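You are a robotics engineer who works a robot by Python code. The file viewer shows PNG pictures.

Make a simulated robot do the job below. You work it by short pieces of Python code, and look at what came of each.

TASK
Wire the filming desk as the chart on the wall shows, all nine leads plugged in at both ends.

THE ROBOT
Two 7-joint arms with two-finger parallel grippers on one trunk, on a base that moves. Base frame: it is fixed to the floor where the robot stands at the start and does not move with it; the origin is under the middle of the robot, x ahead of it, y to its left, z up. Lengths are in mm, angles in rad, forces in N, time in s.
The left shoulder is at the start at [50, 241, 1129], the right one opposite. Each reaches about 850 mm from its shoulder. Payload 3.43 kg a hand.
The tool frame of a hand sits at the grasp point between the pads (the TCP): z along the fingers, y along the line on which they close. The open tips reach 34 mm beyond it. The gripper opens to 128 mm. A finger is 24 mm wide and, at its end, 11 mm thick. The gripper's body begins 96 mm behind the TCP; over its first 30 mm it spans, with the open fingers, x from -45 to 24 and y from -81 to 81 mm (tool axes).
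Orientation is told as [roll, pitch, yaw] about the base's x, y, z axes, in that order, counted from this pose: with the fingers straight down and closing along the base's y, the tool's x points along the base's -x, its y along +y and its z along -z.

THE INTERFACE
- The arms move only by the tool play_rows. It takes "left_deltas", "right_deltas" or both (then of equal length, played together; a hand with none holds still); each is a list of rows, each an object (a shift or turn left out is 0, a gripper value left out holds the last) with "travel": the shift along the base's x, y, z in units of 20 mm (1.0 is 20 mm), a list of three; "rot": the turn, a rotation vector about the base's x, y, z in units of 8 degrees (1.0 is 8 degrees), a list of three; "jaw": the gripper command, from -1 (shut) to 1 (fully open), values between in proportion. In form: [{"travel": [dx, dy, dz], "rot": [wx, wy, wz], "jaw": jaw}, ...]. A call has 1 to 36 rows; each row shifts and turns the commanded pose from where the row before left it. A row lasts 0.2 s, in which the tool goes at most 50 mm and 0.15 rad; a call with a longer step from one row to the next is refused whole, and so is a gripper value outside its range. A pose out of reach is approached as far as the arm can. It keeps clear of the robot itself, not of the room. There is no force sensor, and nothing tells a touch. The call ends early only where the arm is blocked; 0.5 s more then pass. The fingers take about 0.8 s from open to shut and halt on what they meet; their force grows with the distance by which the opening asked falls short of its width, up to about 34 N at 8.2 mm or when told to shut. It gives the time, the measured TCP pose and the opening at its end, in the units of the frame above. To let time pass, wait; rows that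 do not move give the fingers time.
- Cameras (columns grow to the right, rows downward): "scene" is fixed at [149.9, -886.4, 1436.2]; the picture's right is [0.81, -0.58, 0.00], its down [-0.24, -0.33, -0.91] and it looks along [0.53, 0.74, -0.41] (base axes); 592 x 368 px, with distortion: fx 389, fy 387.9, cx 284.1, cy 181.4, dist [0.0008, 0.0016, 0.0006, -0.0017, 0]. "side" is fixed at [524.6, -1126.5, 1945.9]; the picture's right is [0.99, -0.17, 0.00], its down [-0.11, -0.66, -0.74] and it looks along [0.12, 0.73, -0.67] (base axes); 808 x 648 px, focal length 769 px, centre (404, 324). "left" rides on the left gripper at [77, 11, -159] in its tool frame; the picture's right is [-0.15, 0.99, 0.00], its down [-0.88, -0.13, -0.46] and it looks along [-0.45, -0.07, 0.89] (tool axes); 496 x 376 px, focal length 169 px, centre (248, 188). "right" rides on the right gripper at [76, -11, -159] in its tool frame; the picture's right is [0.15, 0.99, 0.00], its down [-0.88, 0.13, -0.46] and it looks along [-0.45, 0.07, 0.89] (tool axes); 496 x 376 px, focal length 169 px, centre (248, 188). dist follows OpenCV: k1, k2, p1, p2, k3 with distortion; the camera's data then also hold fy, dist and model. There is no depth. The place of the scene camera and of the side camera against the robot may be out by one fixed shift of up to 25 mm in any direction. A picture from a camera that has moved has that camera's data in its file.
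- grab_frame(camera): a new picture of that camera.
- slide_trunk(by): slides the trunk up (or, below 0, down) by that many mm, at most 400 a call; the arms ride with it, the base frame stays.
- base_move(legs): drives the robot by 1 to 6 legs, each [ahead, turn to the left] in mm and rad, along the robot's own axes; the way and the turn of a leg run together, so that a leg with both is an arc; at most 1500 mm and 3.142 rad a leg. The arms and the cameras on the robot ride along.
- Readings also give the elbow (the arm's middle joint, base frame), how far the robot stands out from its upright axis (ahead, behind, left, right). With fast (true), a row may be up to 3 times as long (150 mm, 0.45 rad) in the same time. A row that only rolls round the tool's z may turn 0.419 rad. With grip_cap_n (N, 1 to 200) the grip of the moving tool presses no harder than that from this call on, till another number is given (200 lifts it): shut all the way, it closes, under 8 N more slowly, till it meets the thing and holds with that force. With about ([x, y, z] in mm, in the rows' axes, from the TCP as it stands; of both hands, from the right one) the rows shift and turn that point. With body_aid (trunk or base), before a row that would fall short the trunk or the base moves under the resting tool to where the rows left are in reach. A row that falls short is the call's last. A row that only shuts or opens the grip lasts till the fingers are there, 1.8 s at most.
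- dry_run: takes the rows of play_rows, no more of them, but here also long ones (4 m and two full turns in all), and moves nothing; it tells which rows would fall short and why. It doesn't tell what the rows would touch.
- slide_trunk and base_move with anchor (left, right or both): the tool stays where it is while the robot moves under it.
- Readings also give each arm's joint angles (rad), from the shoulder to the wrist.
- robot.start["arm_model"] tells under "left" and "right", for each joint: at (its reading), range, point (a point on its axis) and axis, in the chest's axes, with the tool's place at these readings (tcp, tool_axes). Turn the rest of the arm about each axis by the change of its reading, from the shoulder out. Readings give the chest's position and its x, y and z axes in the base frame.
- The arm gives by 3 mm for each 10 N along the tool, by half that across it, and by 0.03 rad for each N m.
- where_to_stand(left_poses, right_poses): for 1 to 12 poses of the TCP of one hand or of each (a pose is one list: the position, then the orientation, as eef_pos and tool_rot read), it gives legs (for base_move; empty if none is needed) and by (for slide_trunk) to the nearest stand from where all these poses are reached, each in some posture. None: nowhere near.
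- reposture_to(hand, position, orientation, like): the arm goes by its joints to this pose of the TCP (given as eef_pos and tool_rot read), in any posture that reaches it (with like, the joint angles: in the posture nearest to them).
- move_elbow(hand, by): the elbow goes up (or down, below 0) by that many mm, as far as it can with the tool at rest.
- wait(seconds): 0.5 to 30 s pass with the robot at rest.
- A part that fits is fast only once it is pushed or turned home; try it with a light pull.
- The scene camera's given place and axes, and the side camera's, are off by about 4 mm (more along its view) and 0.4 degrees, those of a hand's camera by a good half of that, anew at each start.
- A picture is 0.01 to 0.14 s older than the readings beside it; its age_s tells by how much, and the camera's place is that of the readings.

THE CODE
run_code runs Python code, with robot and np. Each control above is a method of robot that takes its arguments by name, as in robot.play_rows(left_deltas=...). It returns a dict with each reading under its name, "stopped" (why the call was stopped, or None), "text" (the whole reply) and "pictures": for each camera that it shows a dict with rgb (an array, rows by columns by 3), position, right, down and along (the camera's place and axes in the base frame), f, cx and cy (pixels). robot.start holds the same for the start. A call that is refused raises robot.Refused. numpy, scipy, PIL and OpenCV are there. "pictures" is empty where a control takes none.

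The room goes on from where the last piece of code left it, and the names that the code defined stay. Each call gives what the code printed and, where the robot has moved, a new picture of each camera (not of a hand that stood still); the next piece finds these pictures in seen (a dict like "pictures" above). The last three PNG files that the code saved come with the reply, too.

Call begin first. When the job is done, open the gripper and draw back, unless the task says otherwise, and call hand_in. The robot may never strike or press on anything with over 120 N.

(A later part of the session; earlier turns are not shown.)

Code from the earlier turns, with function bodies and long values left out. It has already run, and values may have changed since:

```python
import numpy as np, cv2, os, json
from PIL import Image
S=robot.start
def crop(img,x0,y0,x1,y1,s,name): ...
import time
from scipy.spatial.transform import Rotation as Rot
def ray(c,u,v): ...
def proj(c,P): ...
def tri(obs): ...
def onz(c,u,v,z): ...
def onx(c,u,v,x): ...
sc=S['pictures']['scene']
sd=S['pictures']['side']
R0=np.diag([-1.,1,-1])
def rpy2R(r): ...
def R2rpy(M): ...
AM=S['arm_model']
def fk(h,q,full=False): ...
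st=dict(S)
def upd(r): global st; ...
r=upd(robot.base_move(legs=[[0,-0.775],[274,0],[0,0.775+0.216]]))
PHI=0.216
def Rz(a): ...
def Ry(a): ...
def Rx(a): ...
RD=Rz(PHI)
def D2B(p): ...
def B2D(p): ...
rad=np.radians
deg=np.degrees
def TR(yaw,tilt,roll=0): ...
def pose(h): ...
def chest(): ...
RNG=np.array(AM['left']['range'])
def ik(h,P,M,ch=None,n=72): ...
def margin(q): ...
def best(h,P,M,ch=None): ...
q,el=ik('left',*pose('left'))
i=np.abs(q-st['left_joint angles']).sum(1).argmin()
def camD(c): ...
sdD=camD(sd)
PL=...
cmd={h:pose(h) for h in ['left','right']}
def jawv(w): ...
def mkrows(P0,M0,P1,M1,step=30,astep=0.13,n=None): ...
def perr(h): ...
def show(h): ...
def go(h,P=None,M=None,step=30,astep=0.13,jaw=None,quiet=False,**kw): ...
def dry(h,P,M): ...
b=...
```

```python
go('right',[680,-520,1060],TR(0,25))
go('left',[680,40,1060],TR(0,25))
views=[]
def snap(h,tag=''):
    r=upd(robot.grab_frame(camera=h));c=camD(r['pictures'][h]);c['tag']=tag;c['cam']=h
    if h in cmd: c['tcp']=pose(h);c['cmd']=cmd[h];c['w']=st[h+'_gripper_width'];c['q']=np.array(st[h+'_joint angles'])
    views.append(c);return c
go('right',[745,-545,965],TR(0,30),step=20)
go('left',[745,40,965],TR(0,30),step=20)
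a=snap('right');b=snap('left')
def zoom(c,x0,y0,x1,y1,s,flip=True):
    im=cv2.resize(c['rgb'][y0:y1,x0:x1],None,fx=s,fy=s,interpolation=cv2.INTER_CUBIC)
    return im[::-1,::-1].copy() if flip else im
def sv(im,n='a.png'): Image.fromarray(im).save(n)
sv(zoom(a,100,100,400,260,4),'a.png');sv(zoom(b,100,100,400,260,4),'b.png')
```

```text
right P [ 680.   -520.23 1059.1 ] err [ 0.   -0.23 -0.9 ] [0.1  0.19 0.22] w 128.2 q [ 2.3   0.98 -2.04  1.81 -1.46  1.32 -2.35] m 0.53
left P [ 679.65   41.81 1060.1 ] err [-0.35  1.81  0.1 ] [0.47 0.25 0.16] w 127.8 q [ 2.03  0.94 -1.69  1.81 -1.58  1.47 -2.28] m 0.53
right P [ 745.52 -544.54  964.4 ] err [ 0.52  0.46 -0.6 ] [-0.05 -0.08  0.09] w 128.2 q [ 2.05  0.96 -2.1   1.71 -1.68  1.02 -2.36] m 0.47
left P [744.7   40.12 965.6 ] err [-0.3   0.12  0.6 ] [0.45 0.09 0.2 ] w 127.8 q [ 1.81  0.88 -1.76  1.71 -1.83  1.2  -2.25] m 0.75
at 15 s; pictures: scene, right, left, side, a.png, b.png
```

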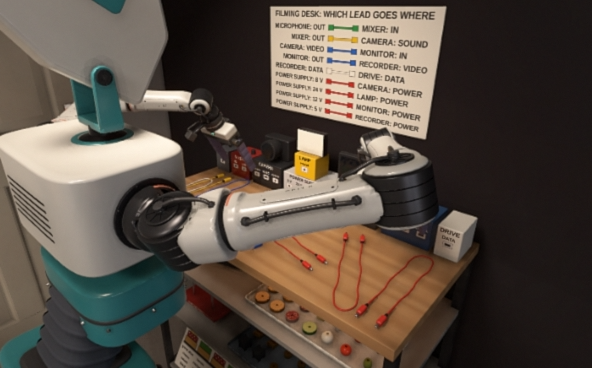

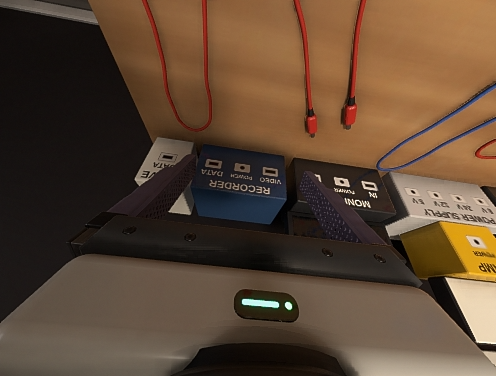

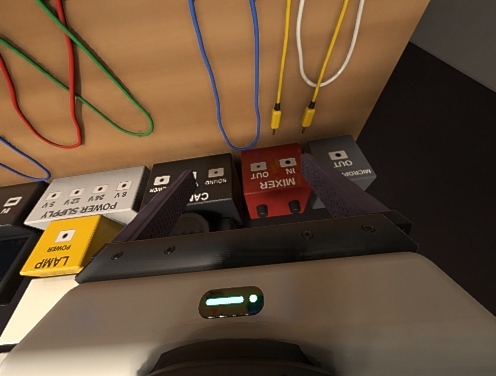

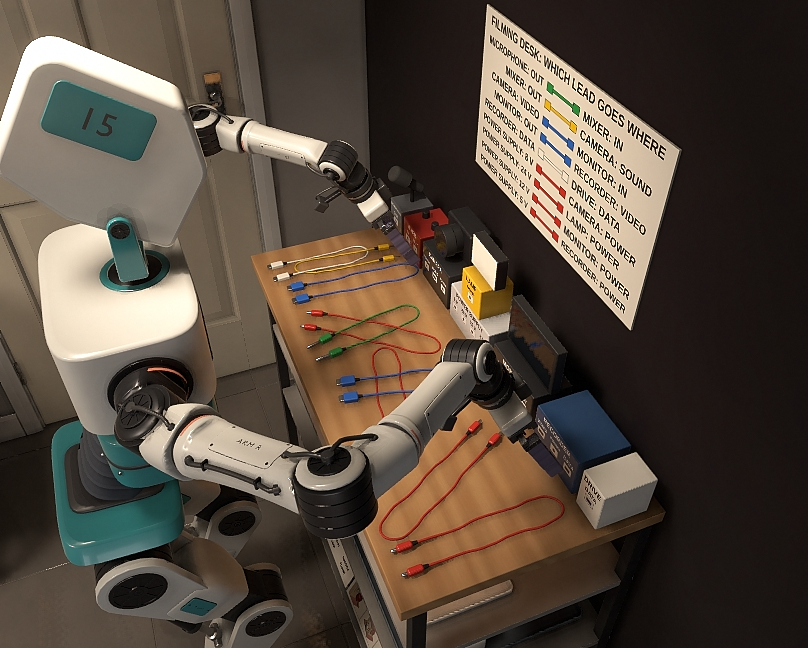

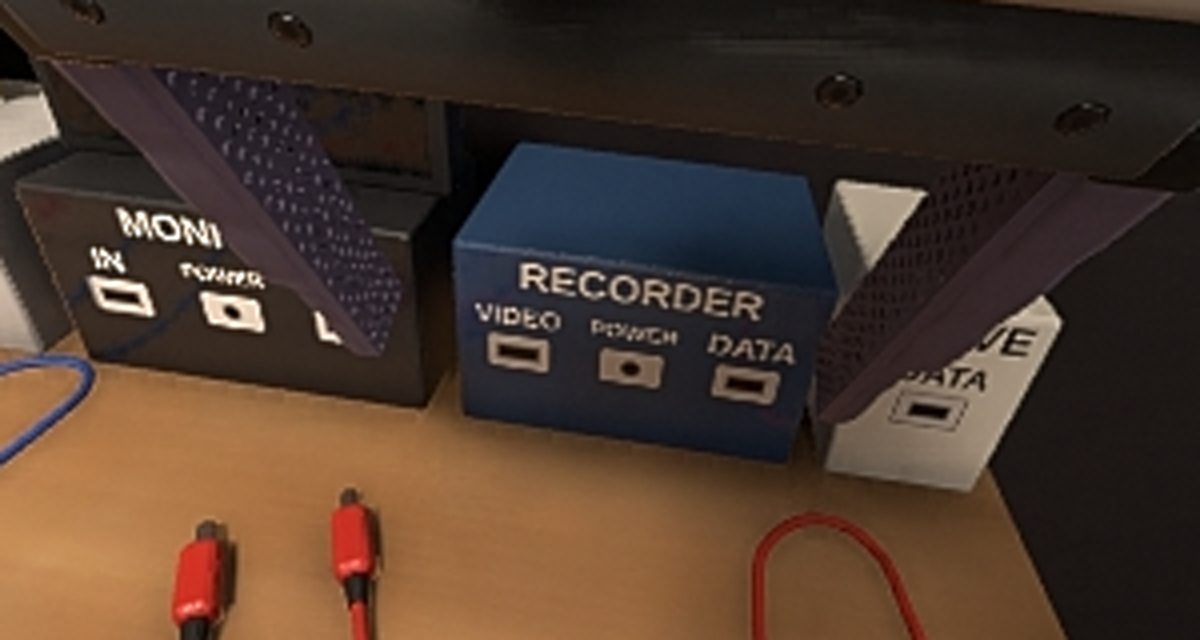

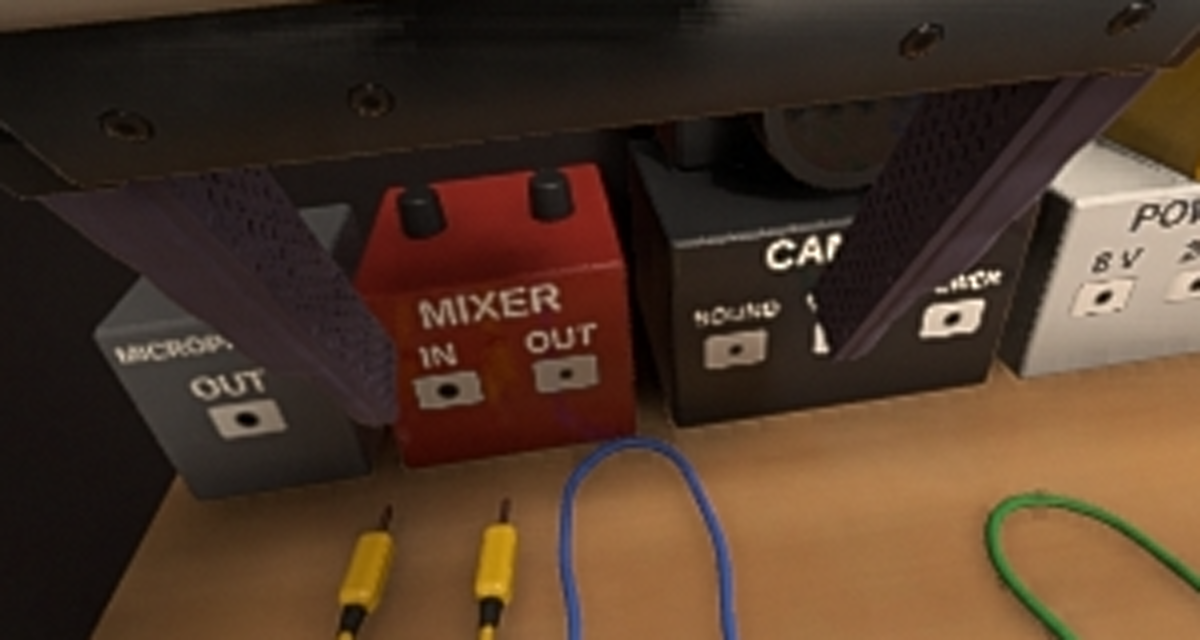

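```python
def sweep(h,L,tag):
    for p,a in L:
        if not go(h,p,TR(*a),step=25,quiet=True): return False
        c=snap(h,tag);e=perr(h);print(len(views)-1,h,p,a,e[0],e[1],'m%.2f'%margin(c['q']))
    return True
sweep('right',[([750,-640,950],(0,30)),([750,-590,945],(0,42)),([750,-500,945],(0,30)),([750,-430,950],(12,38)),([750,-385,945],(0,30)),([750,-310,945],(0,30)),([750,-240,945],(0,30)),([740,-190,975],(15,38)),([720,-330,1010],(-15,22)),([720,-520,1020],(0,15))],'sock')
sweep('left',[([750,190,950],(0,30)),([750,140,945],(0,42)),([750,95,945],(0,30)),([750,0,950],(-12,38)),([750,-40,945],(0,30)),([750,-120,945],(0,30)),([750,-200,945],(0,30)),([740,-240,975],(-15,38)),([720,-120,1010],(15,22)),([720,60,1020],(0,15))],'sock')
```

```text
2 right [750, -640, 950] (0, 30) [ 0.6  -0.35 -1.9 ] [ 0.05 -0.14  0.14] m0.33
3 right [750, -590, 945] (0, 42) [ 0.76 -0.63 -0.7 ] [-0.13  0.17 -0.11] m0.41
4 right [750, -500, 945] (0, 30) [ 1.01 -0.39 -2.1 ] [-0.15  0.03  0.26] m0.46
5 right [750, -430, 950] (12, 38) [ 0.79 -0.93  0.4 ] [ 0.03  0.31 -0.13] m0.48
6 right [750, -385, 945] (0, 30) [ 0.69  0.27 -1.  ] [-0.   -0.02 -0.23] m0.53
7 right [750, -310, 945] (0, 30) [ 1.05 -0.28 -1.3 ] [-0.   -0.14 -0.11] m0.56
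8 right [750, -240, 945] (0, 30) [ 0.45 -1.65 -0.9 ] [-0.1  -0.14 -0.17] m0.57
9 right [740, -190, 975] (15, 38) [ 1.42 -0.43  0.1 ] [-0.15  0.03  0.02] m0.57
10 right [720, -330, 1010] (-15, 22) [ 0.77 -0.25 -0.9 ] [ 0.1  -0.03 -0.14] m0.64
11 right [720, -520, 1020] (0, 15) [ 1.09 -1.47 -0.9 ] [0.28 0.05 0.13] m0.50
12 left [750, 190, 950] (0, 30) [-0.63  0.62  0.2 ] [ 0.1  -0.08  0.11] m0.31
13 left [750, 140, 945] (0, 42) [-0.18  0.87  1.9 ] [0.34 0.35 0.31] m0.66
14 left [750, 95, 945] (0, 30) [-0.13 -0.52 -0.1 ] [0.45 0.09 0.26] m0.62
15 left [750, 0, 950] (-12, 38) [-1.05 -0.73 -0.5 ] [ 0.22 -0.27  0.18] m0.69
16 left [750, -40, 945] (0, 30) [0.45 1.77 2.5 ] [ 0.25 -0.08  0.26] m0.79
17 left [750, -120, 945] (0, 30) [-0.42  1.29  1.2 ] [ 0.25 -0.08  0.14] m0.76
18 left [750, -200, 945] (0, 30) [ 0.95 -0.61 -0.6 ] [ 0.25 -0.02  0.2 ] m0.63
19 left [740, -240, 975] (-15, 38) [ 0.53 -0.19 -0.5 ] [0.27 0.12 0.05] m0.67
20 left [720, -120, 1010] (15, 22) [-0.07 -0.4   0.5 ] [-0.06  0.22  0.01] m0.48
21 left [720, 60, 1020] (0, 15) [0.12 0.57 0.1 ] [ 0.22 -0.01 -0.06] m0.47
at 41 s; pictures: scene, right, left, side
```

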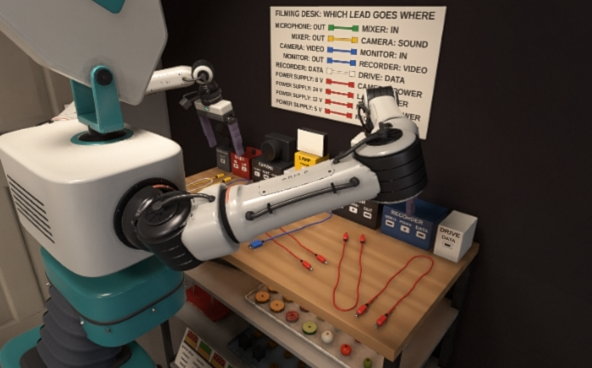

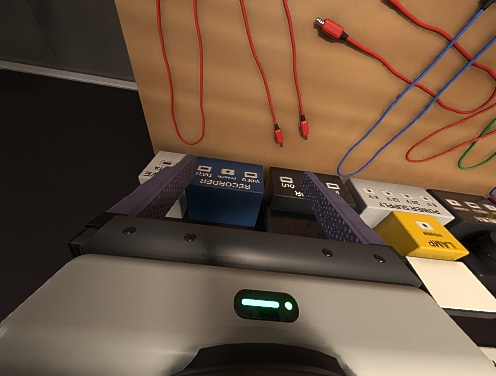

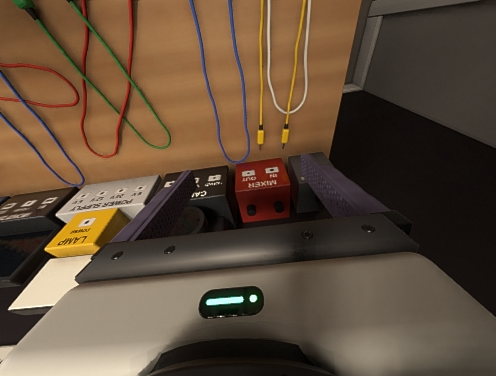

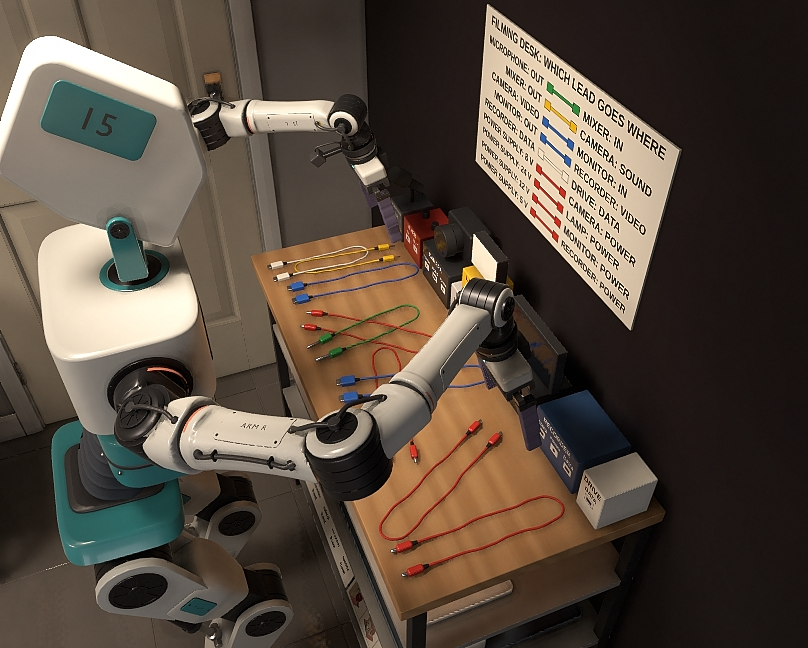

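```python
CAM0={}
for c in views[:2]:
    P,M=c['tcp'];Rc=np.c_[c['right'],c['down'],c['along']]
    CAM0[c['cam']]=(M.T@(c['position']-P),M.T@Rc)
print(CAM0)
def rect(c,O,ex,ey,w,h,s,interp=cv2.INTER_CUBIC):
    "plane picture centred at O; ex to the right, ey down; w,h in mm; s px/mm"
    xs=(np.arange(int(w*s))+.5)/s-w/2;ys=(np.arange(int(h*s))+.5)/s-h/2
    X,Y=np.meshgrid(xs,ys)
    P=np.asarray(O,float)+X[...,None]*np.asarray(ex,float)+Y[...,None]*np.asarray(ey,float)
    uv=(proj(c,P)-PIXOFF).astype(np.float32)
    return cv2.remap(c['rgb'],uv[...,0],uv[...,1],interp)
PIXOFF=0.5
def face(c,v,z=915,w=260,h=70,s=4,u=818): return rect(c,[u,v,z],[0,-1,0],[0,0,-1],w,h,s)
sv(np.vstack([face(views[i],v,w=300) for i,v in [(2,-580),(4,-500),(6,-385),(8,-240)]]),'a.png')
sv(np.vstack([face(views[i],v,w=300) for i,v in [(12,120),(14,95),(16,-40),(18,-200)]]),'b.png')
```

```text
{'right': (array([  76.28,  -10.7 , -159.67]), array([[ 0.15, -0.88, -0.45],
       [ 0.99,  0.13,  0.07],
       [-0.  , -0.45,  0.89]])), 'left': (array([  75.66,   13.  , -158.89]), array([[-0.15, -0.88, -0.45],
       [ 0.99, -0.13, -0.07],
       [ 0.  , -0.46,  0.89]]))}
at 41 s; pictures: a.png, b.png
```

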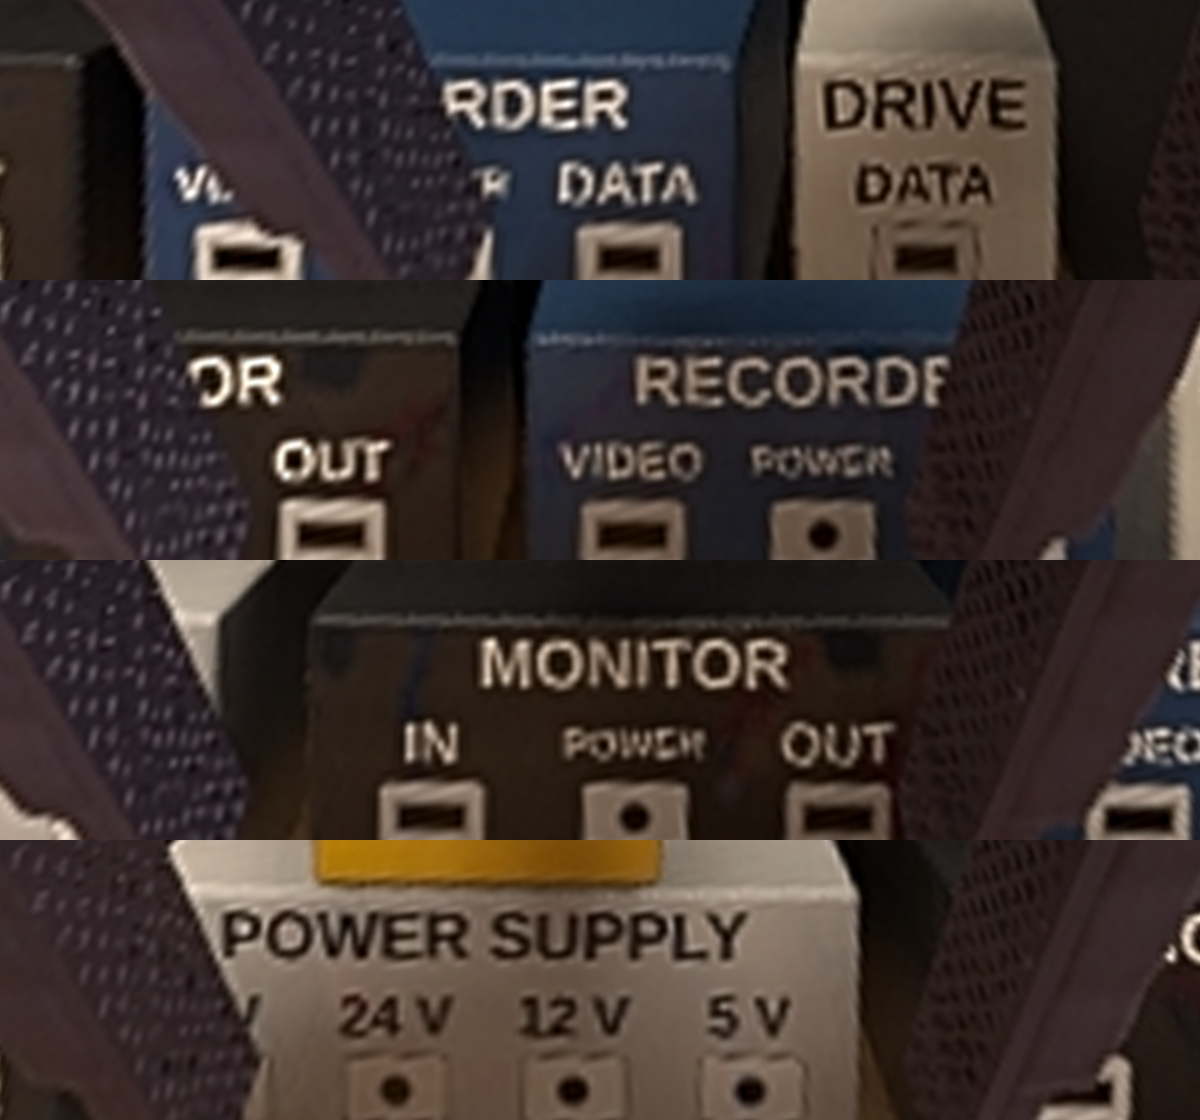

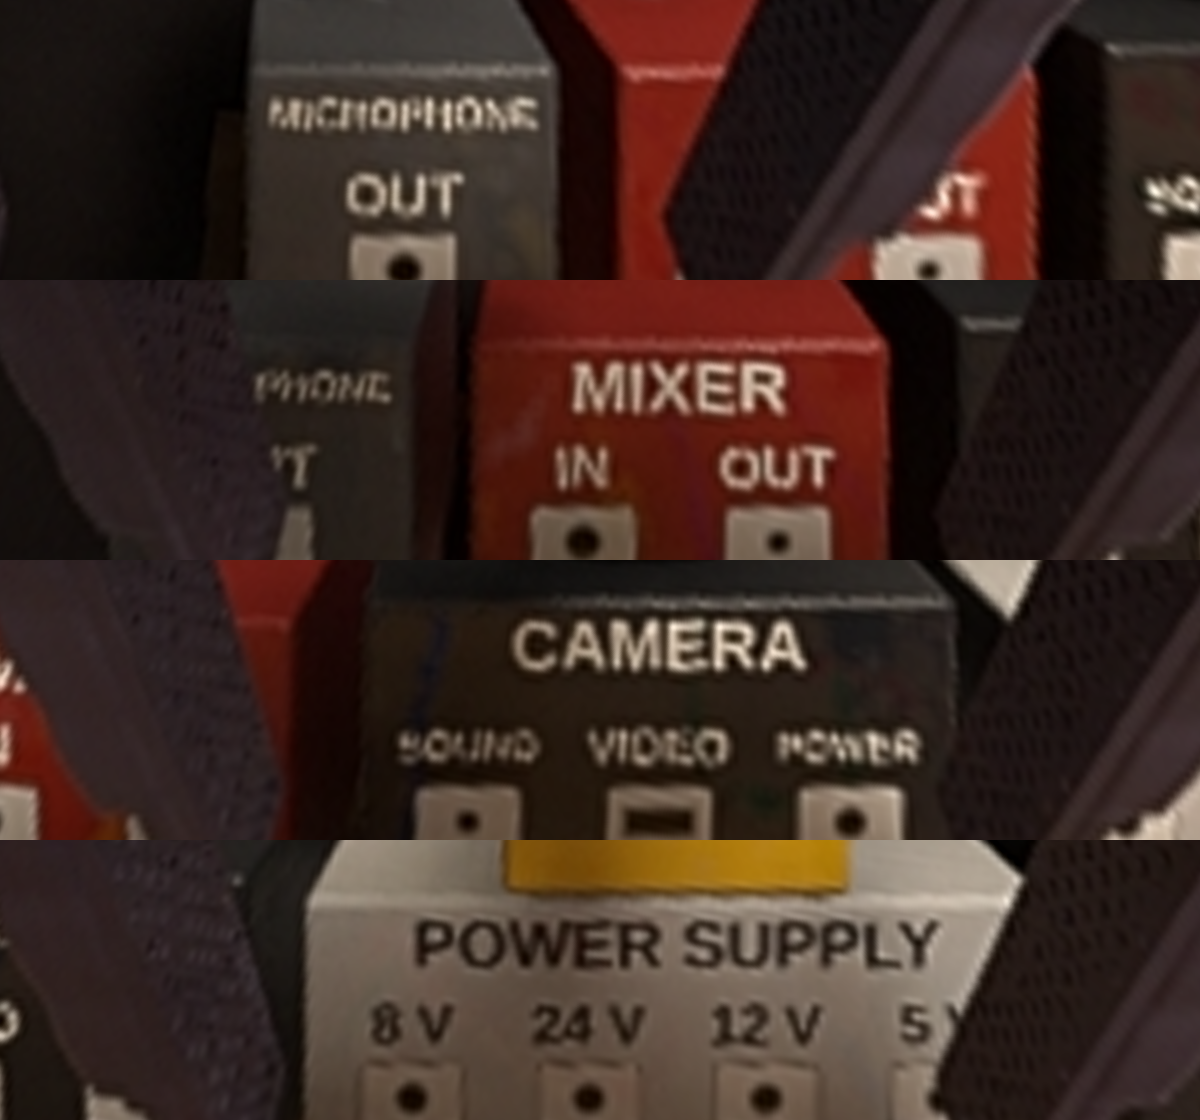

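```python
from scipy import ndimage as ndi
from scipy.optimize import least_squares
names=['mic','mixin','mixout','csound','cvideo','cpower','8V','24V','12V','5V','min','mpower','mout','rvideo','rpower','rdata','ddata','lamp']
kind=dict(zip(names,['J','J','j','j','H','B','B','B','B','B','H','B','H','H','B','U','U','B']))
v0=[197.5,120.3,75,11.3,-33.9,-77.9,-143.6,-182,-222.5,-263.7,-336.6,-383.7,-431.2,-499.5,-543.7,-586.6,-654.7]
print(tri([(views[14],*proj(views[14],[818,99.2,884.7])),(views[15],*proj(views[15],[818,99.2,884.7]))]))
SK={n:np.array([798,v-11.,900]) for n,v in zip(names,v0)};SK['lamp']=np.array([798,-213,975.])
sv(np.vstack([face(views[i],v,w=300,u=798,z=905,h=50) for i,v in [(2,-580),(4,-500),(6,-385),(8,-240),(11,-500)]]),'a.png')
sv(np.vstack([face(views[i],v,w=300,u=798,z=905,h=50) for i,v in [(12,120),(14,95),(16,-40),(18,-200)]]+[face(views[19],-200,w=300,u=798,z=975,h=50)]),'b.png')
```

```text
(array([818.07,  99.21, 884.66]), [[0.0, 0.0], [-0.0, 0.0]])
at 41 s; pictures: a.png, b.png
```

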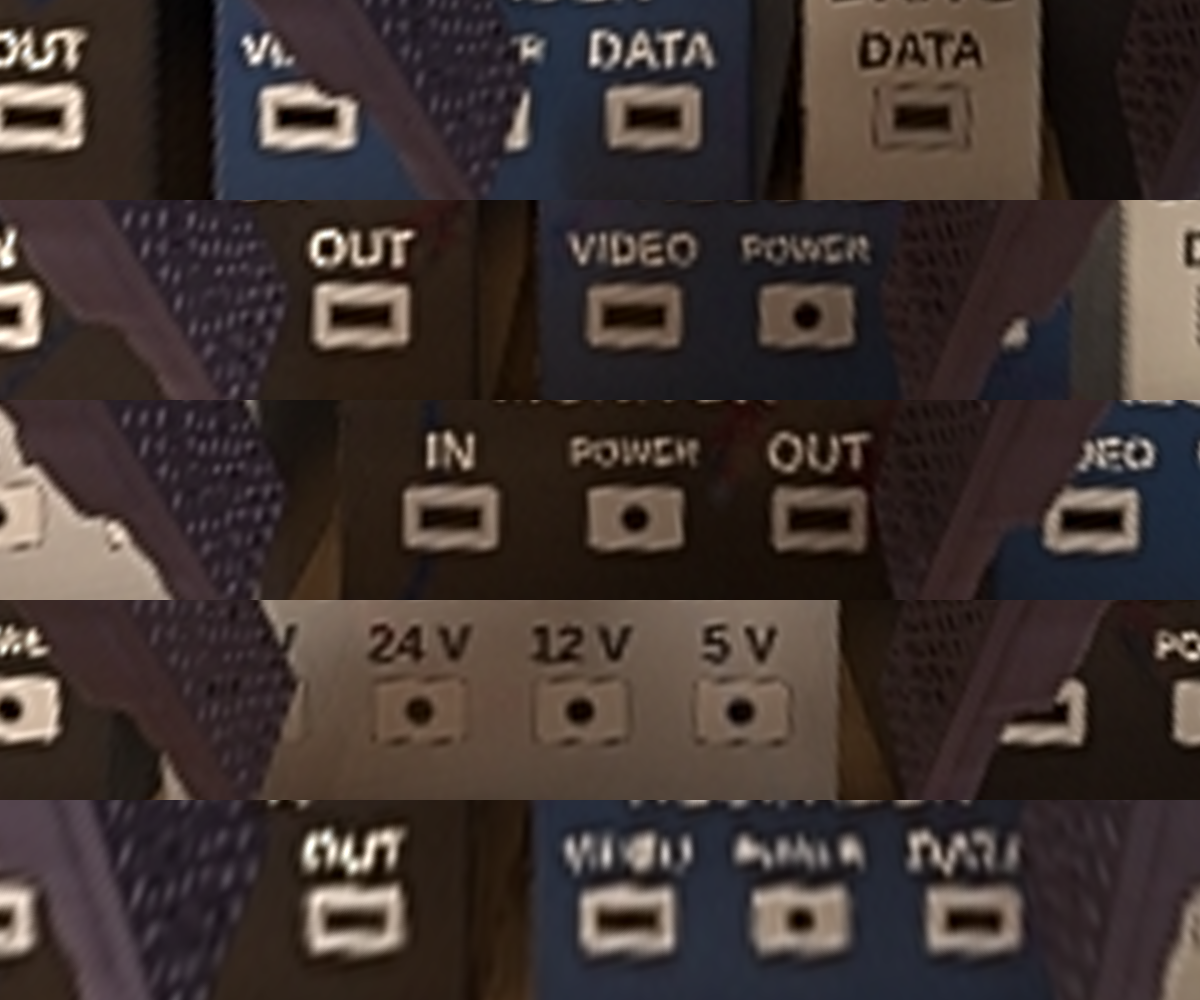

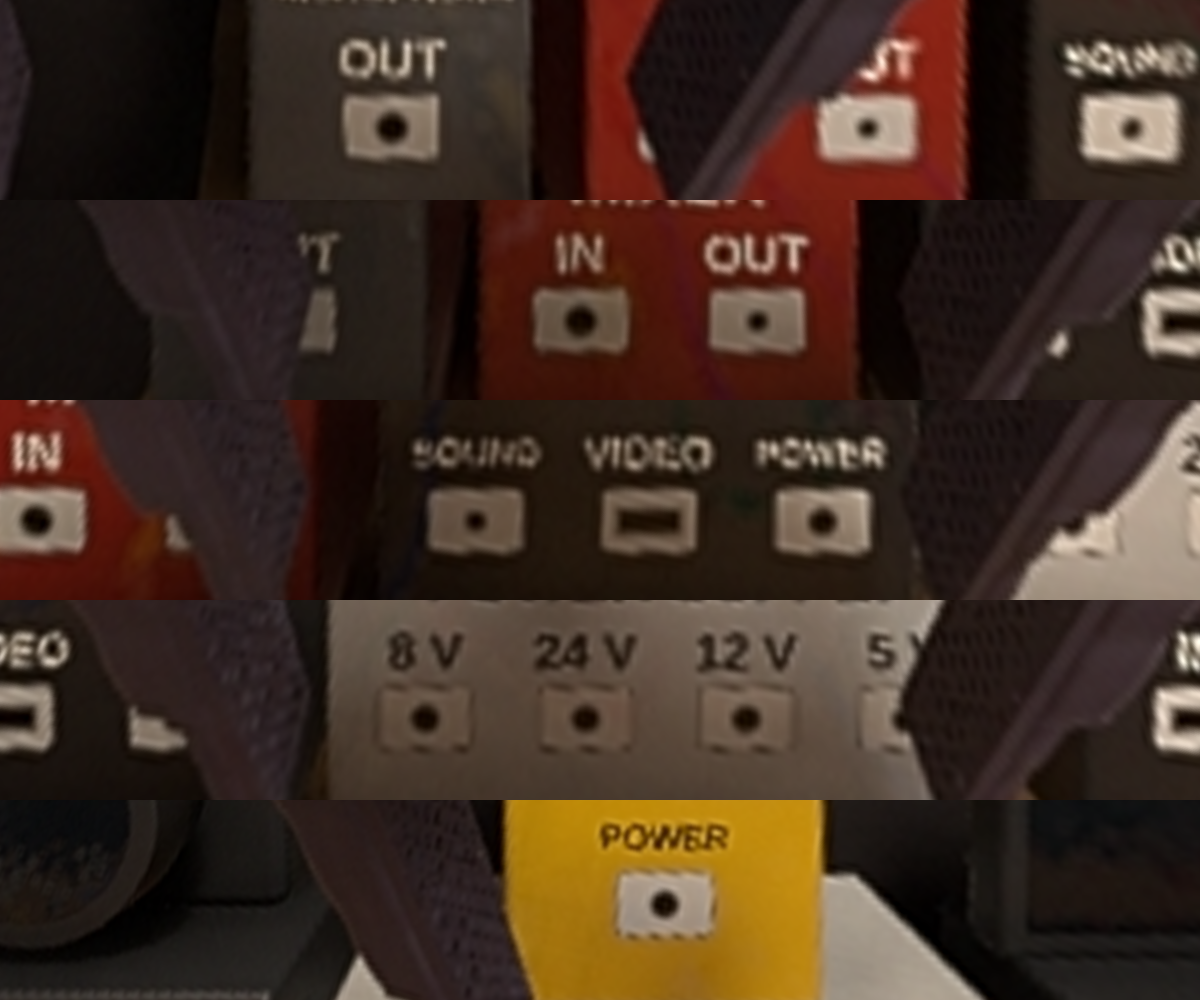

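```python
HOLE={'J':(7.3,),'j':(4.5,),'B':(6.5,),'H':(15,5.5),'U':(13,5.5)}
def templ(k,s=6):
    xs=(np.arange(21*s)+.5)/s-10.5;ys=(np.arange(13*s)+.5)/s-6.5;X,Y=np.meshgrid(xs,ys);h=HOLE[k]
    m=(np.hypot(X,Y)<h[0]/2) if len(h)==1 else (abs(X)<h[0]/2)&(abs(Y)<h[1]/2)
    return ndi.gaussian_filter(1.-m,0.7*s).astype(np.float32)
TP={k:templ(k) for k in HOLE}
def findhole(c,n,rng=8,s=6):
    O=SK[n];uv=proj(c,O)
    if (O-c['position'])@c['along']<50 or not(15<uv[0]<480 and 10<uv[1]<366): return None
    if np.linalg.norm(O-c['position'])>380: return None
    im=rect(c,O,[0,-1,0],[0,0,-1],21+2*rng,13+2*rng,s).astype(np.float32).mean(2)
    r=cv2.matchTemplate(im,TP[kind[n]],cv2.TM_CCOEFF_NORMED)
    j,i=np.unravel_index(r.argmax(),r.shape)
    if not(0<i<r.shape[1]-1 and 0<j<r.shape[0]-1): return None
    f=lambda a,b,c_:(a-c_)/(2*(a-2*b+c_))
    dx=(i+f(*r[j,i-1:i+2]))/s-rng;dy=(j+f(*r[j-1:j+2,i]))/s-rng
    P=O+np.array([0,-dx,-dy]);return r[j,i],P,proj(c,P)
SK['cvideo'][1]=-52;SK['csound'][1]=-9;SK['cpower'][1]=-95;SK['mic'][1]=173;SK['mixin'][1]=100;SK['mixout'][1]=56;SK['ddata'][1]=-660;SK['rdata'][1]=-594;SK['rpower'][1]=-551;SK['rvideo'][1]=-508;SK['mout'][1]=-440;SK['mpower'][1]=-394;SK['min'][1]=-348
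OBS=[]
for i,c in enumerate(views):
    l=[]
    for n in names:
        r=findhole(c,n)
        if r and r[0]>0.86: OBS.append((i,n,r[2],r[0]));l.append('%s %.2f %.1f %.1f'%(n,r[0],r[1][1],r[1][2]))
    print(i,c['cam'],l)
for h in ['left','right']:
    A=np.array([c['tcp'][1].T@(c['position']-c['tcp'][0]) for c in views if c['cam']==h]);print(h,A.mean(0),A.std(0))
    A=np.array([c['cmd'][1].T@(c['position']-c['cmd'][0]) for c in views if c['cam']==h]);print(h,A.mean(0),A.std(0))
```

```text
0 right ['min 0.98 -346.0 899.9', 'mpower 0.97 -392.4 899.9', 'rvideo 0.96 -507.4 899.9', 'rpower 0.96 -550.6 899.9', 'rdata 0.97 -593.8 900.0', 'ddata 0.97 -660.9 899.9']
1 left ['mic 0.97 173.7 900.4', 'mixin 0.98 100.3 900.2', 'mixout 0.94 56.0 900.2', 'csound 0.89 -9.5 900.0', 'cpower 0.97 -96.4 899.9', '8V 0.98 -159.1 899.8', '24V 0.97 -199.6 899.8', 'lamp 0.99 -220.1 973.4']
2 right ['mpower 0.97 -391.8 900.7', 'mout 0.97 -438.3 900.7', 'rvideo 0.92 -506.7 900.4', 'rdata 0.96 -593.3 900.5', 'ddata 0.97 -660.6 900.6']
3 right ['min 0.98 -346.0 900.0', 'mpower 0.97 -392.5 900.0', 'mout 0.97 -439.0 899.9', 'rpower 0.97 -551.0 899.8', 'rdata 0.96 -594.3 899.7']
4 right ['12V 0.97 -232.2 901.1', '5V 0.97 -272.8 901.1', 'min 0.98 -347.5 901.0', 'mout 0.96 -440.3 900.9', 'rvideo 0.96 -508.6 900.9', 'rpower 0.96 -551.8 900.9', 'ddata 0.98 -661.9 900.9', 'lamp 0.99 -212.2 974.7']
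5 right ['24V 0.97 -194.0 901.4', '12V 0.97 -234.3 901.4', 'min 0.98 -348.8 901.3', 'mpower 0.96 -395.1 901.2', 'mout 0.95 -441.3 901.2', 'rvideo 0.91 -509.5 901.1', 'rpower 0.95 -552.2 901.1', 'rdata 0.98 -595.2 901.1', 'ddata 0.98 -662.0 901.1']
6 right ['8V 0.98 -153.0 901.3', '24V 0.98 -193.1 901.1', '12V 0.98 -233.3 901.0', 'min 0.97 -347.7 900.4', 'mpower 0.97 -393.8 900.3', 'mout 0.96 -440.0 900.0', 'rvideo 0.95 -508.2 899.7', 'rpower 0.97 -551.1 899.6', 'rdata 0.98 -594.2 899.4', 'ddata 0.98 -661.2 899.2']
7 right ['cvideo 0.97 -47.7 901.0', 'cpower 0.97 -90.9 900.9', '8V 0.98 -153.4 900.8', '5V 0.97 -274.0 900.6', 'min 0.96 -348.3 900.4', 'mout 0.97 -440.3 900.3', 'rvideo 0.98 -508.3 900.2', 'rpower 0.98 -551.3 900.1', 'rdata 0.97 -594.2 900.0']
8 right ['csound 0.91 -5.7 902.8', 'cvideo 0.97 -49.0 902.7', 'cpower 0.97 -92.3 902.6', '24V 0.98 -194.9 902.3', '12V 0.98 -235.1 902.2', '5V 0.97 -275.2 902.0', 'mpower 0.97 -395.6 901.6', 'mout 0.97 -441.6 901.5', 'rvideo 0.98 -509.5 901.3']
9 right ['csound 0.87 -3.6 898.4', 'cpower 0.95 -91.0 898.3', '8V 0.95 -153.8 898.2', '24V 0.96 -194.3 898.1', '12V 0.98 -234.8 898.0', '5V 0.94 -275.2 897.9', 'min 0.98 -349.9 897.8', 'mpower 0.98 -396.3 897.7', 'mout 0.97 -442.6 897.7', 'lamp 0.99 -214.8 972.0']
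10 right ['cpower 0.96 -91.0 899.9', '8V 0.97 -153.5 899.9', '24V 0.96 -193.7 900.0', '12V 0.97 -233.8 900.1', '5V 0.97 -273.9 900.1', 'min 0.96 -348.0 900.3', 'mpower 0.94 -393.9 900.3']
11 right ['min 0.96 -345.9 900.0', 'mout 0.95 -438.7 899.9', 'rvideo 0.96 -507.0 899.9', 'rpower 0.95 -550.2 900.0', 'rdata 0.95 -593.5 899.9', 'ddata 0.96 -660.7 899.7']
12 left ['mic 0.98 172.0 897.9', 'mixout 0.97 53.0 897.8', 'csound 0.95 -13.0 897.8', 'cvideo 0.98 -56.8 897.8']
13 left ['mic 0.96 172.7 899.0', 'mixin 0.95 99.0 898.8', 'csound 0.96 -10.9 898.7', 'cvideo 0.98 -54.3 898.6', 'cpower 0.98 -97.7 898.5']
14 left ['mixin 0.97 99.8 899.6', 'mixout 0.92 55.6 899.5', 'cvideo 0.97 -53.1 899.3', 'cpower 0.97 -96.5 899.1', '8V 0.97 -159.1 899.0', 'lamp 0.99 -219.7 972.4']
15 left ['mic 0.99 174.2 900.0', 'mixin 0.98 100.7 899.7', 'csound 0.93 -8.9 899.3', 'cvideo 0.98 -52.3 899.2', '24V 0.97 -198.5 898.8', '12V 0.97 -239.0 898.6']
16 left ['mic 0.98 174.3 900.0', 'mixin 0.97 100.8 899.7', 'csound 0.95 -8.9 899.6', 'cvideo 0.96 -52.1 899.5', 'cpower 0.91 -95.6 899.3', '24V 0.98 -198.7 899.3', '12V 0.98 -239.1 899.2', '5V 0.98 -279.7 899.2']
17 left ['mic 0.98 172.3 901.2', 'mixin 0.98 99.8 901.0', 'mixout 0.97 56.0 900.9', 'cpower 0.97 -94.1 900.4', '8V 0.96 -155.9 900.2', '5V 0.98 -275.5 899.9', 'min 0.98 -349.3 899.7', 'mpower 0.98 -395.3 899.5']
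18 left ['mixin 0.98 101.5 900.7', 'mixout 0.97 57.3 900.7', 'csound 0.95 -7.9 900.5', 'cvideo 0.98 -51.1 900.5', '8V 0.97 -156.3 900.3', '24V 0.98 -196.5 900.3', '12V 0.96 -236.6 900.2', 'min 0.98 -350.8 900.0', 'mpower 0.97 -397.0 899.9', 'mout 0.97 -443.0 899.8']
19 left ['csound 0.98 -7.4 901.3', 'cvideo 0.98 -50.4 901.1', 'cpower 0.98 -93.5 900.9', '8V 0.98 -155.7 900.7', '24V 0.97 -195.9 900.5', '12V 0.94 -236.1 900.4', '5V 0.97 -276.3 900.2', 'mout 0.96 -443.7 899.6', 'lamp 0.99 -216.2 973.8']
20 left ['cvideo 0.96 -53.0 899.8', 'cpower 0.95 -96.0 899.6', '8V 0.98 -158.3 899.3', '24V 0.95 -198.6 899.3', '12V 0.97 -238.8 899.0', '5V 0.98 -279.0 899.0', 'min 0.97 -353.4 898.7']
21 left ['mixin 0.96 100.1 899.5', 'mixout 0.91 55.8 899.4', 'csound 0.87 -10.0 899.3']
left [  75.64   12.23 -159.63] [0.83 0.71 1.03]
left [  75.32   11.66 -160.18] [0.91 0.58 0.82]
right [  76.37  -10.85 -159.79] [0.86 0.47 0.88]
right [  76.08  -11.36 -158.61] [0.77 0.87 0.64]
at 41 s; pictures: none, as the robot has not moved
```

```python
def rv(x): return Rot.from_rotvec(x).as_matrix()
def lg(M): return Rot.from_matrix(M).as_rotvec()
NOM={}
for h in ['left','right']:
    cs=[c for c in views if c['cam']==h]
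    NOM[h]=(np.mean([c['tcp'][1].T@(c['position']-c['tcp'][0]) for c in cs],0),Rot.from_matrix([c['tcp'][1].T@np.c_[c['right'],c['down'],c['along']] for c in cs]).mean().as_matrix())
print(NOM)
def mkcam(c,P,M,mt):
    d=dict(c);Rc=M@mt[1];d['position']=P+M@mt[0];d['right'],d['down'],d['along']=Rc.T;return d
def BA(idx,OBS,sc_p=0.4,sc_r=0.1):
    HS=['left','right'];ob={i:[o for o in OBS if o[0]==i] for i in idx}
    def unpack(x):
        sk={n:SK[n]+x[3*k:3*k+3] for k,n in enumerate(names)};o=54
        mt={h:(NOM[h][0]+x[o+12*k:o+12*k+3],rv(rad(x[o+12*k+3:o+12*k+6]))@NOM[h][1]) for k,h in enumerate(HS)}
        off={h:x[o+12*k+6:o+12*k+12] for k,h in enumerate(HS)}
        return sk,mt,off,x[78:].reshape(-1,6)
    def res(x,parts=False):
        sk,mt,off,T=unpack(x);r1=[];r2=[];r3=[]
        for i,t in zip(idx,T):
            c=views[i];h=c['cam'];P=c['cmd'][0]+t[:3];M=rv(rad(t[3:]))@c['cmd'][1]
            d=mkcam(c,P,M,mt[h])
            if ob[i]: r1.append((proj(d,[sk[o[1]] for o in ob[i]])-np.array([o[2] for o in ob[i]])).ravel()/0.1)
            r2.append(np.r_[(P-c['tcp'][0])/0.6,deg(lg(M@c['tcp'][1].T))/0.12])
            n=mkcam(c,P,M,NOM[h]);r2.append(np.r_[(n['position']-c['position'])/0.7,deg(lg(M@NOM[h][1]@np.c_[c['right'],c['down'],c['along']].T))/0.12])
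            r3.append(np.r_[(t[:3]-off[h][:3])/sc_p,(t[3:]-c['cmd'][1]@off[h][3:])/sc_r])
        r4=[np.r_[x[54+12*k:57+12*k]/2.3,x[57+12*k:60+12*k]/0.25] for k in range(2)]
        if parts: return np.concatenate(r1),np.array(r2),np.array(r3)
        return np.concatenate(r1+r2+r3+r4+[x[:54]/50])
    s=least_squares(res,np.zeros(78+6*len(idx)),loss='soft_l1',f_scale=2.5)
    a,b,c_=res(s.x,True);print('px rms',a.std()*0.1,'tcp',b[::2].std(0),'cam',b[1::2].std(0),'cmd',c_.std(0)*np.r_[[sc_p]*3,[sc_r]*3])
    print('mount d',s.x[54:78].reshape(2,12));sdv=np.sqrt(np.diag(np.linalg.inv(s.jac.T@s.jac)));print('sd',sdv[54:78].reshape(2,12))
    return unpack(s.x)
t0=time.time();sk,MT,OFF,T=BA(list(range(22)),OBS);print(time.time()-t0)
for n in names: print(n,sk[n])
print(T)
```

```text
{'left': (array([  75.64,   12.23, -159.63]), array([[-0.15, -0.88, -0.45],
       [ 0.99, -0.13, -0.07],
       [ 0.  , -0.46,  0.89]])), 'right': (array([  76.37,  -10.85, -159.79]), array([[ 0.15, -0.88, -0.45],
       [ 0.99,  0.13,  0.07],
       [-0.  , -0.46,  0.89]]))}
px rms 0.028731570075515286 tcp [0.73 1.03 1.14 0.39 0.48 0.51] cam [0.86 0.59 0.8  0.44 0.5  0.45] cmd [0.28 0.46 0.48 0.11 0.1  0.09]
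mount d [[-0.82 -0.85  1.22 -0.05  0.05 -0.27 -0.13  0.25  0.47 -0.3   0.04  0.  ]
 [-1.23 -2.15  1.85  0.17  0.   -0.13  0.9  -0.53 -0.89  0.02 -0.    0.  ]]
sd [[0.72 0.61 0.68 0.05 0.12 0.04 0.19 0.2  0.21 0.04 0.04 0.04]
 [0.7  0.62 0.68 0.05 0.12 0.04 0.19 0.2  0.2  0.04 0.04 0.04]]
61.1371636390686
mic [797.09 172.67 899.86]
mixin [797.42  99.76 899.77]
mixout [797.61  55.78 899.81]
csound [797.85  -9.23 899.78]
cvideo [798.03 -52.2  899.8 ]
cpower [798.08 -95.18 899.85]
8V [ 798.17 -157.18  900.  ]
24V [ 798.27 -197.13  900.05]
12V [ 798.37 -237.06  900.08]
5V [ 798.49 -276.98  900.11]
min [ 798.78 -350.82  900.08]
mpower [ 798.88 -396.78  900.12]
mout [ 799.13 -442.77  900.09]
rvideo [ 799.33 -510.69  900.09]
rpower [ 799.61 -553.64  900.  ]
rdata [ 799.8  -596.73  900.02]
ddata [ 800.12 -663.79  899.99]
lamp [ 798.32 -217.06  972.98]
[[ 1.03  0.08 -0.46 -0.06 -0.1   0.07]
 [ 0.06  0.37 -0.55  0.47  0.09  0.12]
 [ 1.01 -1.11 -0.96  0.02 -0.11  0.09]
 [ 1.11 -0.16 -0.88 -0.12  0.09 -0.06]
 [ 0.09 -0.5  -1.11 -0.07  0.03  0.16]
 [ 0.85 -1.16 -0.67 -0.    0.26 -0.2 ]
 [ 0.52  0.38 -1.52 -0.04 -0.04 -0.15]
 [ 0.96 -0.03 -0.58  0.07 -0.09 -0.01]
 [ 1.1  -0.9  -0.96 -0.05 -0.05 -0.09]
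 [ 1.37 -0.93 -0.84 -0.12 -0.04  0.01]
 [ 0.67 -0.53 -0.47  0.09  0.   -0.14]
 [ 1.04 -0.76 -1.45  0.17  0.03  0.1 ]
 [-0.55  0.31  0.79  0.1  -0.04  0.14]
 [ 0.    0.9   1.08  0.36  0.2   0.29]
 [ 0.15 -0.15  0.35  0.41  0.08  0.2 ]
 [-0.54 -0.52  0.23  0.17 -0.19  0.1 ]
 [-0.2   0.7   1.4   0.24 -0.03  0.25]
 [-0.08 -0.02  0.87  0.25 -0.01  0.14]
 [-0.1   0.1  -0.49  0.29 -0.    0.2 ]
 [ 0.01  0.29  0.18  0.26  0.11  0.11]
 [-0.2   0.87  0.91  0.05  0.16  0.1 ]
 [ 0.   -0.08  0.25  0.21  0.03  0.02]]
at 41 s; pictures: none, as the robot has not moved
```

```python
SK=sk
def refine(c,P=None,M=None):
    d=mkcam(c,P,M,MT[c['cam']]);d['T']=(P,M);c.update(d)
for c,t in zip(views,T):
    c['raw']=(c['position'].copy(),np.c_[c['right'],c['down'],c['along']])
    refine(c,c['cmd'][0]+t[:3],rv(rad(t[3:]))@c['cmd'][1])
def locate(c,use_holes=True,skip=(),verbose=True,thr=0.9):
    "best tool pose for the picture: readings + holes"
    h=c['cam'];Pr,Rr=c['raw']
    M2=Rr@NOM[h][1].T;M=Rot.from_matrix([c['tcp'][1],M2]).mean().as_matrix()
    P=(c['tcp'][0]+Pr-M@NOM[h][0])/2
    refine(c,P,M);c['nh']=0
    if not use_holes: return c
    ob=[]
    for n in names:
        if n in skip: continue
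        r=findhole(c,n,rng=4)
        if r and r[0]>thr: ob.append((n,r[2]))
    for it in range(3):
        if not ob: refine(c,P,M);break
        def res(x):
            d=mkcam(c,P+x[:3],rv(rad(x[3:]))@M,MT[h])
            return np.r_[((proj(d,[SK[n] for n,_ in ob])-[u for _,u in ob])/0.06).ravel(),x[:3]/0.5,x[3:]/0.055]
        s=least_squares(res,np.zeros(6),loss='soft_l1');e=np.abs(res(s.x)[:-6]).reshape(-1,2).max(1)
        if e.max()>5: ob.pop(int(e.argmax()));continue
        refine(c,P+s.x[:3],rv(rad(s.x[3:]))@M);c['nh']=len(ob)
        if verbose: print('loc',h,[n for n,_ in ob],'dx',s.x,'emax %.2f'%(e.max()*.06))
        break
    return c
def snap(h,tag='',holes=True,verbose=False,skip=()):
    r=upd(robot.grab_frame(camera=h));c=camD(r['pictures'][h]);c['tag']=tag;c['cam']=h;c['i']=len(views)
    if h in cmd:
        c['tcp']=pose(h);c['cmd']=cmd[h];c['w']=st[h+'_gripper_width'];c['q']=np.array(st[h+'_joint angles'])
        c['raw']=(c['position'].copy(),np.c_[c['right'],c['down'],c['along']]);locate(c,holes,skip,verbose)
    views.append(c);return c
sv(np.vstack([rect(views[i],[u,v,860],[0,-1,0],[0,0,-1],120,20,10) for i,v,u in [(3,-600,800.3),(14,80,798),(18,-200,798.8)]]),'c.png')
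for i,v,u in [(3,-664,800.4),(14,80,797.9),(18,-200,798.7)]:
    p=rect(views[i],[u,v,860],[0,-1,0],[0,0,-1],30,20,10).astype(float).mean(1);g=np.abs(np.diff(p,axis=0)).sum(1);print(870-(g.argmax()+1)/10)
n0=len(views)
sweep('right',[([640,-620,960],(0,0)),([640,-440,960],(0,0)),([610,-270,960],(0,0))],'top')
sweep('left',[([610,130,960],(0,0)),([610,40,960],(0,0)),([610,-80,960],(0,0))],'top')
def top(c,u,v,w=200,h=140,s=5,z=866): return rect(c,[u,v,z],[0,-1,0],[-1,0,0],w,h,s)
sv(np.vstack([top(views[n0+i],535,v,260,110,4) for i,v in [(0,-620),(1,-440),(2,-260)]]),'a.png')
sv(np.vstack([top(views[n0+i],530,v,260,110,4) for i,v in [(3,130),(4,20),(5,-90)]]),'b.png')
```

```text
862.1
861.7
863.3
22 right [640, -620, 960] (0, 0) [ 0.2   0.49 -1.4 ] [-0.06 -0.34  0.11] m0.30
23 right [640, -440, 960] (0, 0) [ 1.81  0.94 -3.  ] [0.   0.   0.06] m0.55
24 right [610, -270, 960] (0, 0) [ 1.08 -0.25 -1.9 ] [0.   0.   0.06] m0.60
25 left [610, 130, 960] (0, 0) [0.13 0.88 0.5 ] [ 0.06 -0.   -0.11] m0.35
26 left [610, 40, 960] (0, 0) [ 0.31 -0.69  0.6 ] [ 0.17 -0.   -0.11] m0.38
27 left [610, -80, 960] (0, 0) [-0.03  1.14  1.  ] [0.17 0.   0.  ] m0.42
at 51 s; pictures: scene, right, left, side, c.png, a.png, b.png
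```

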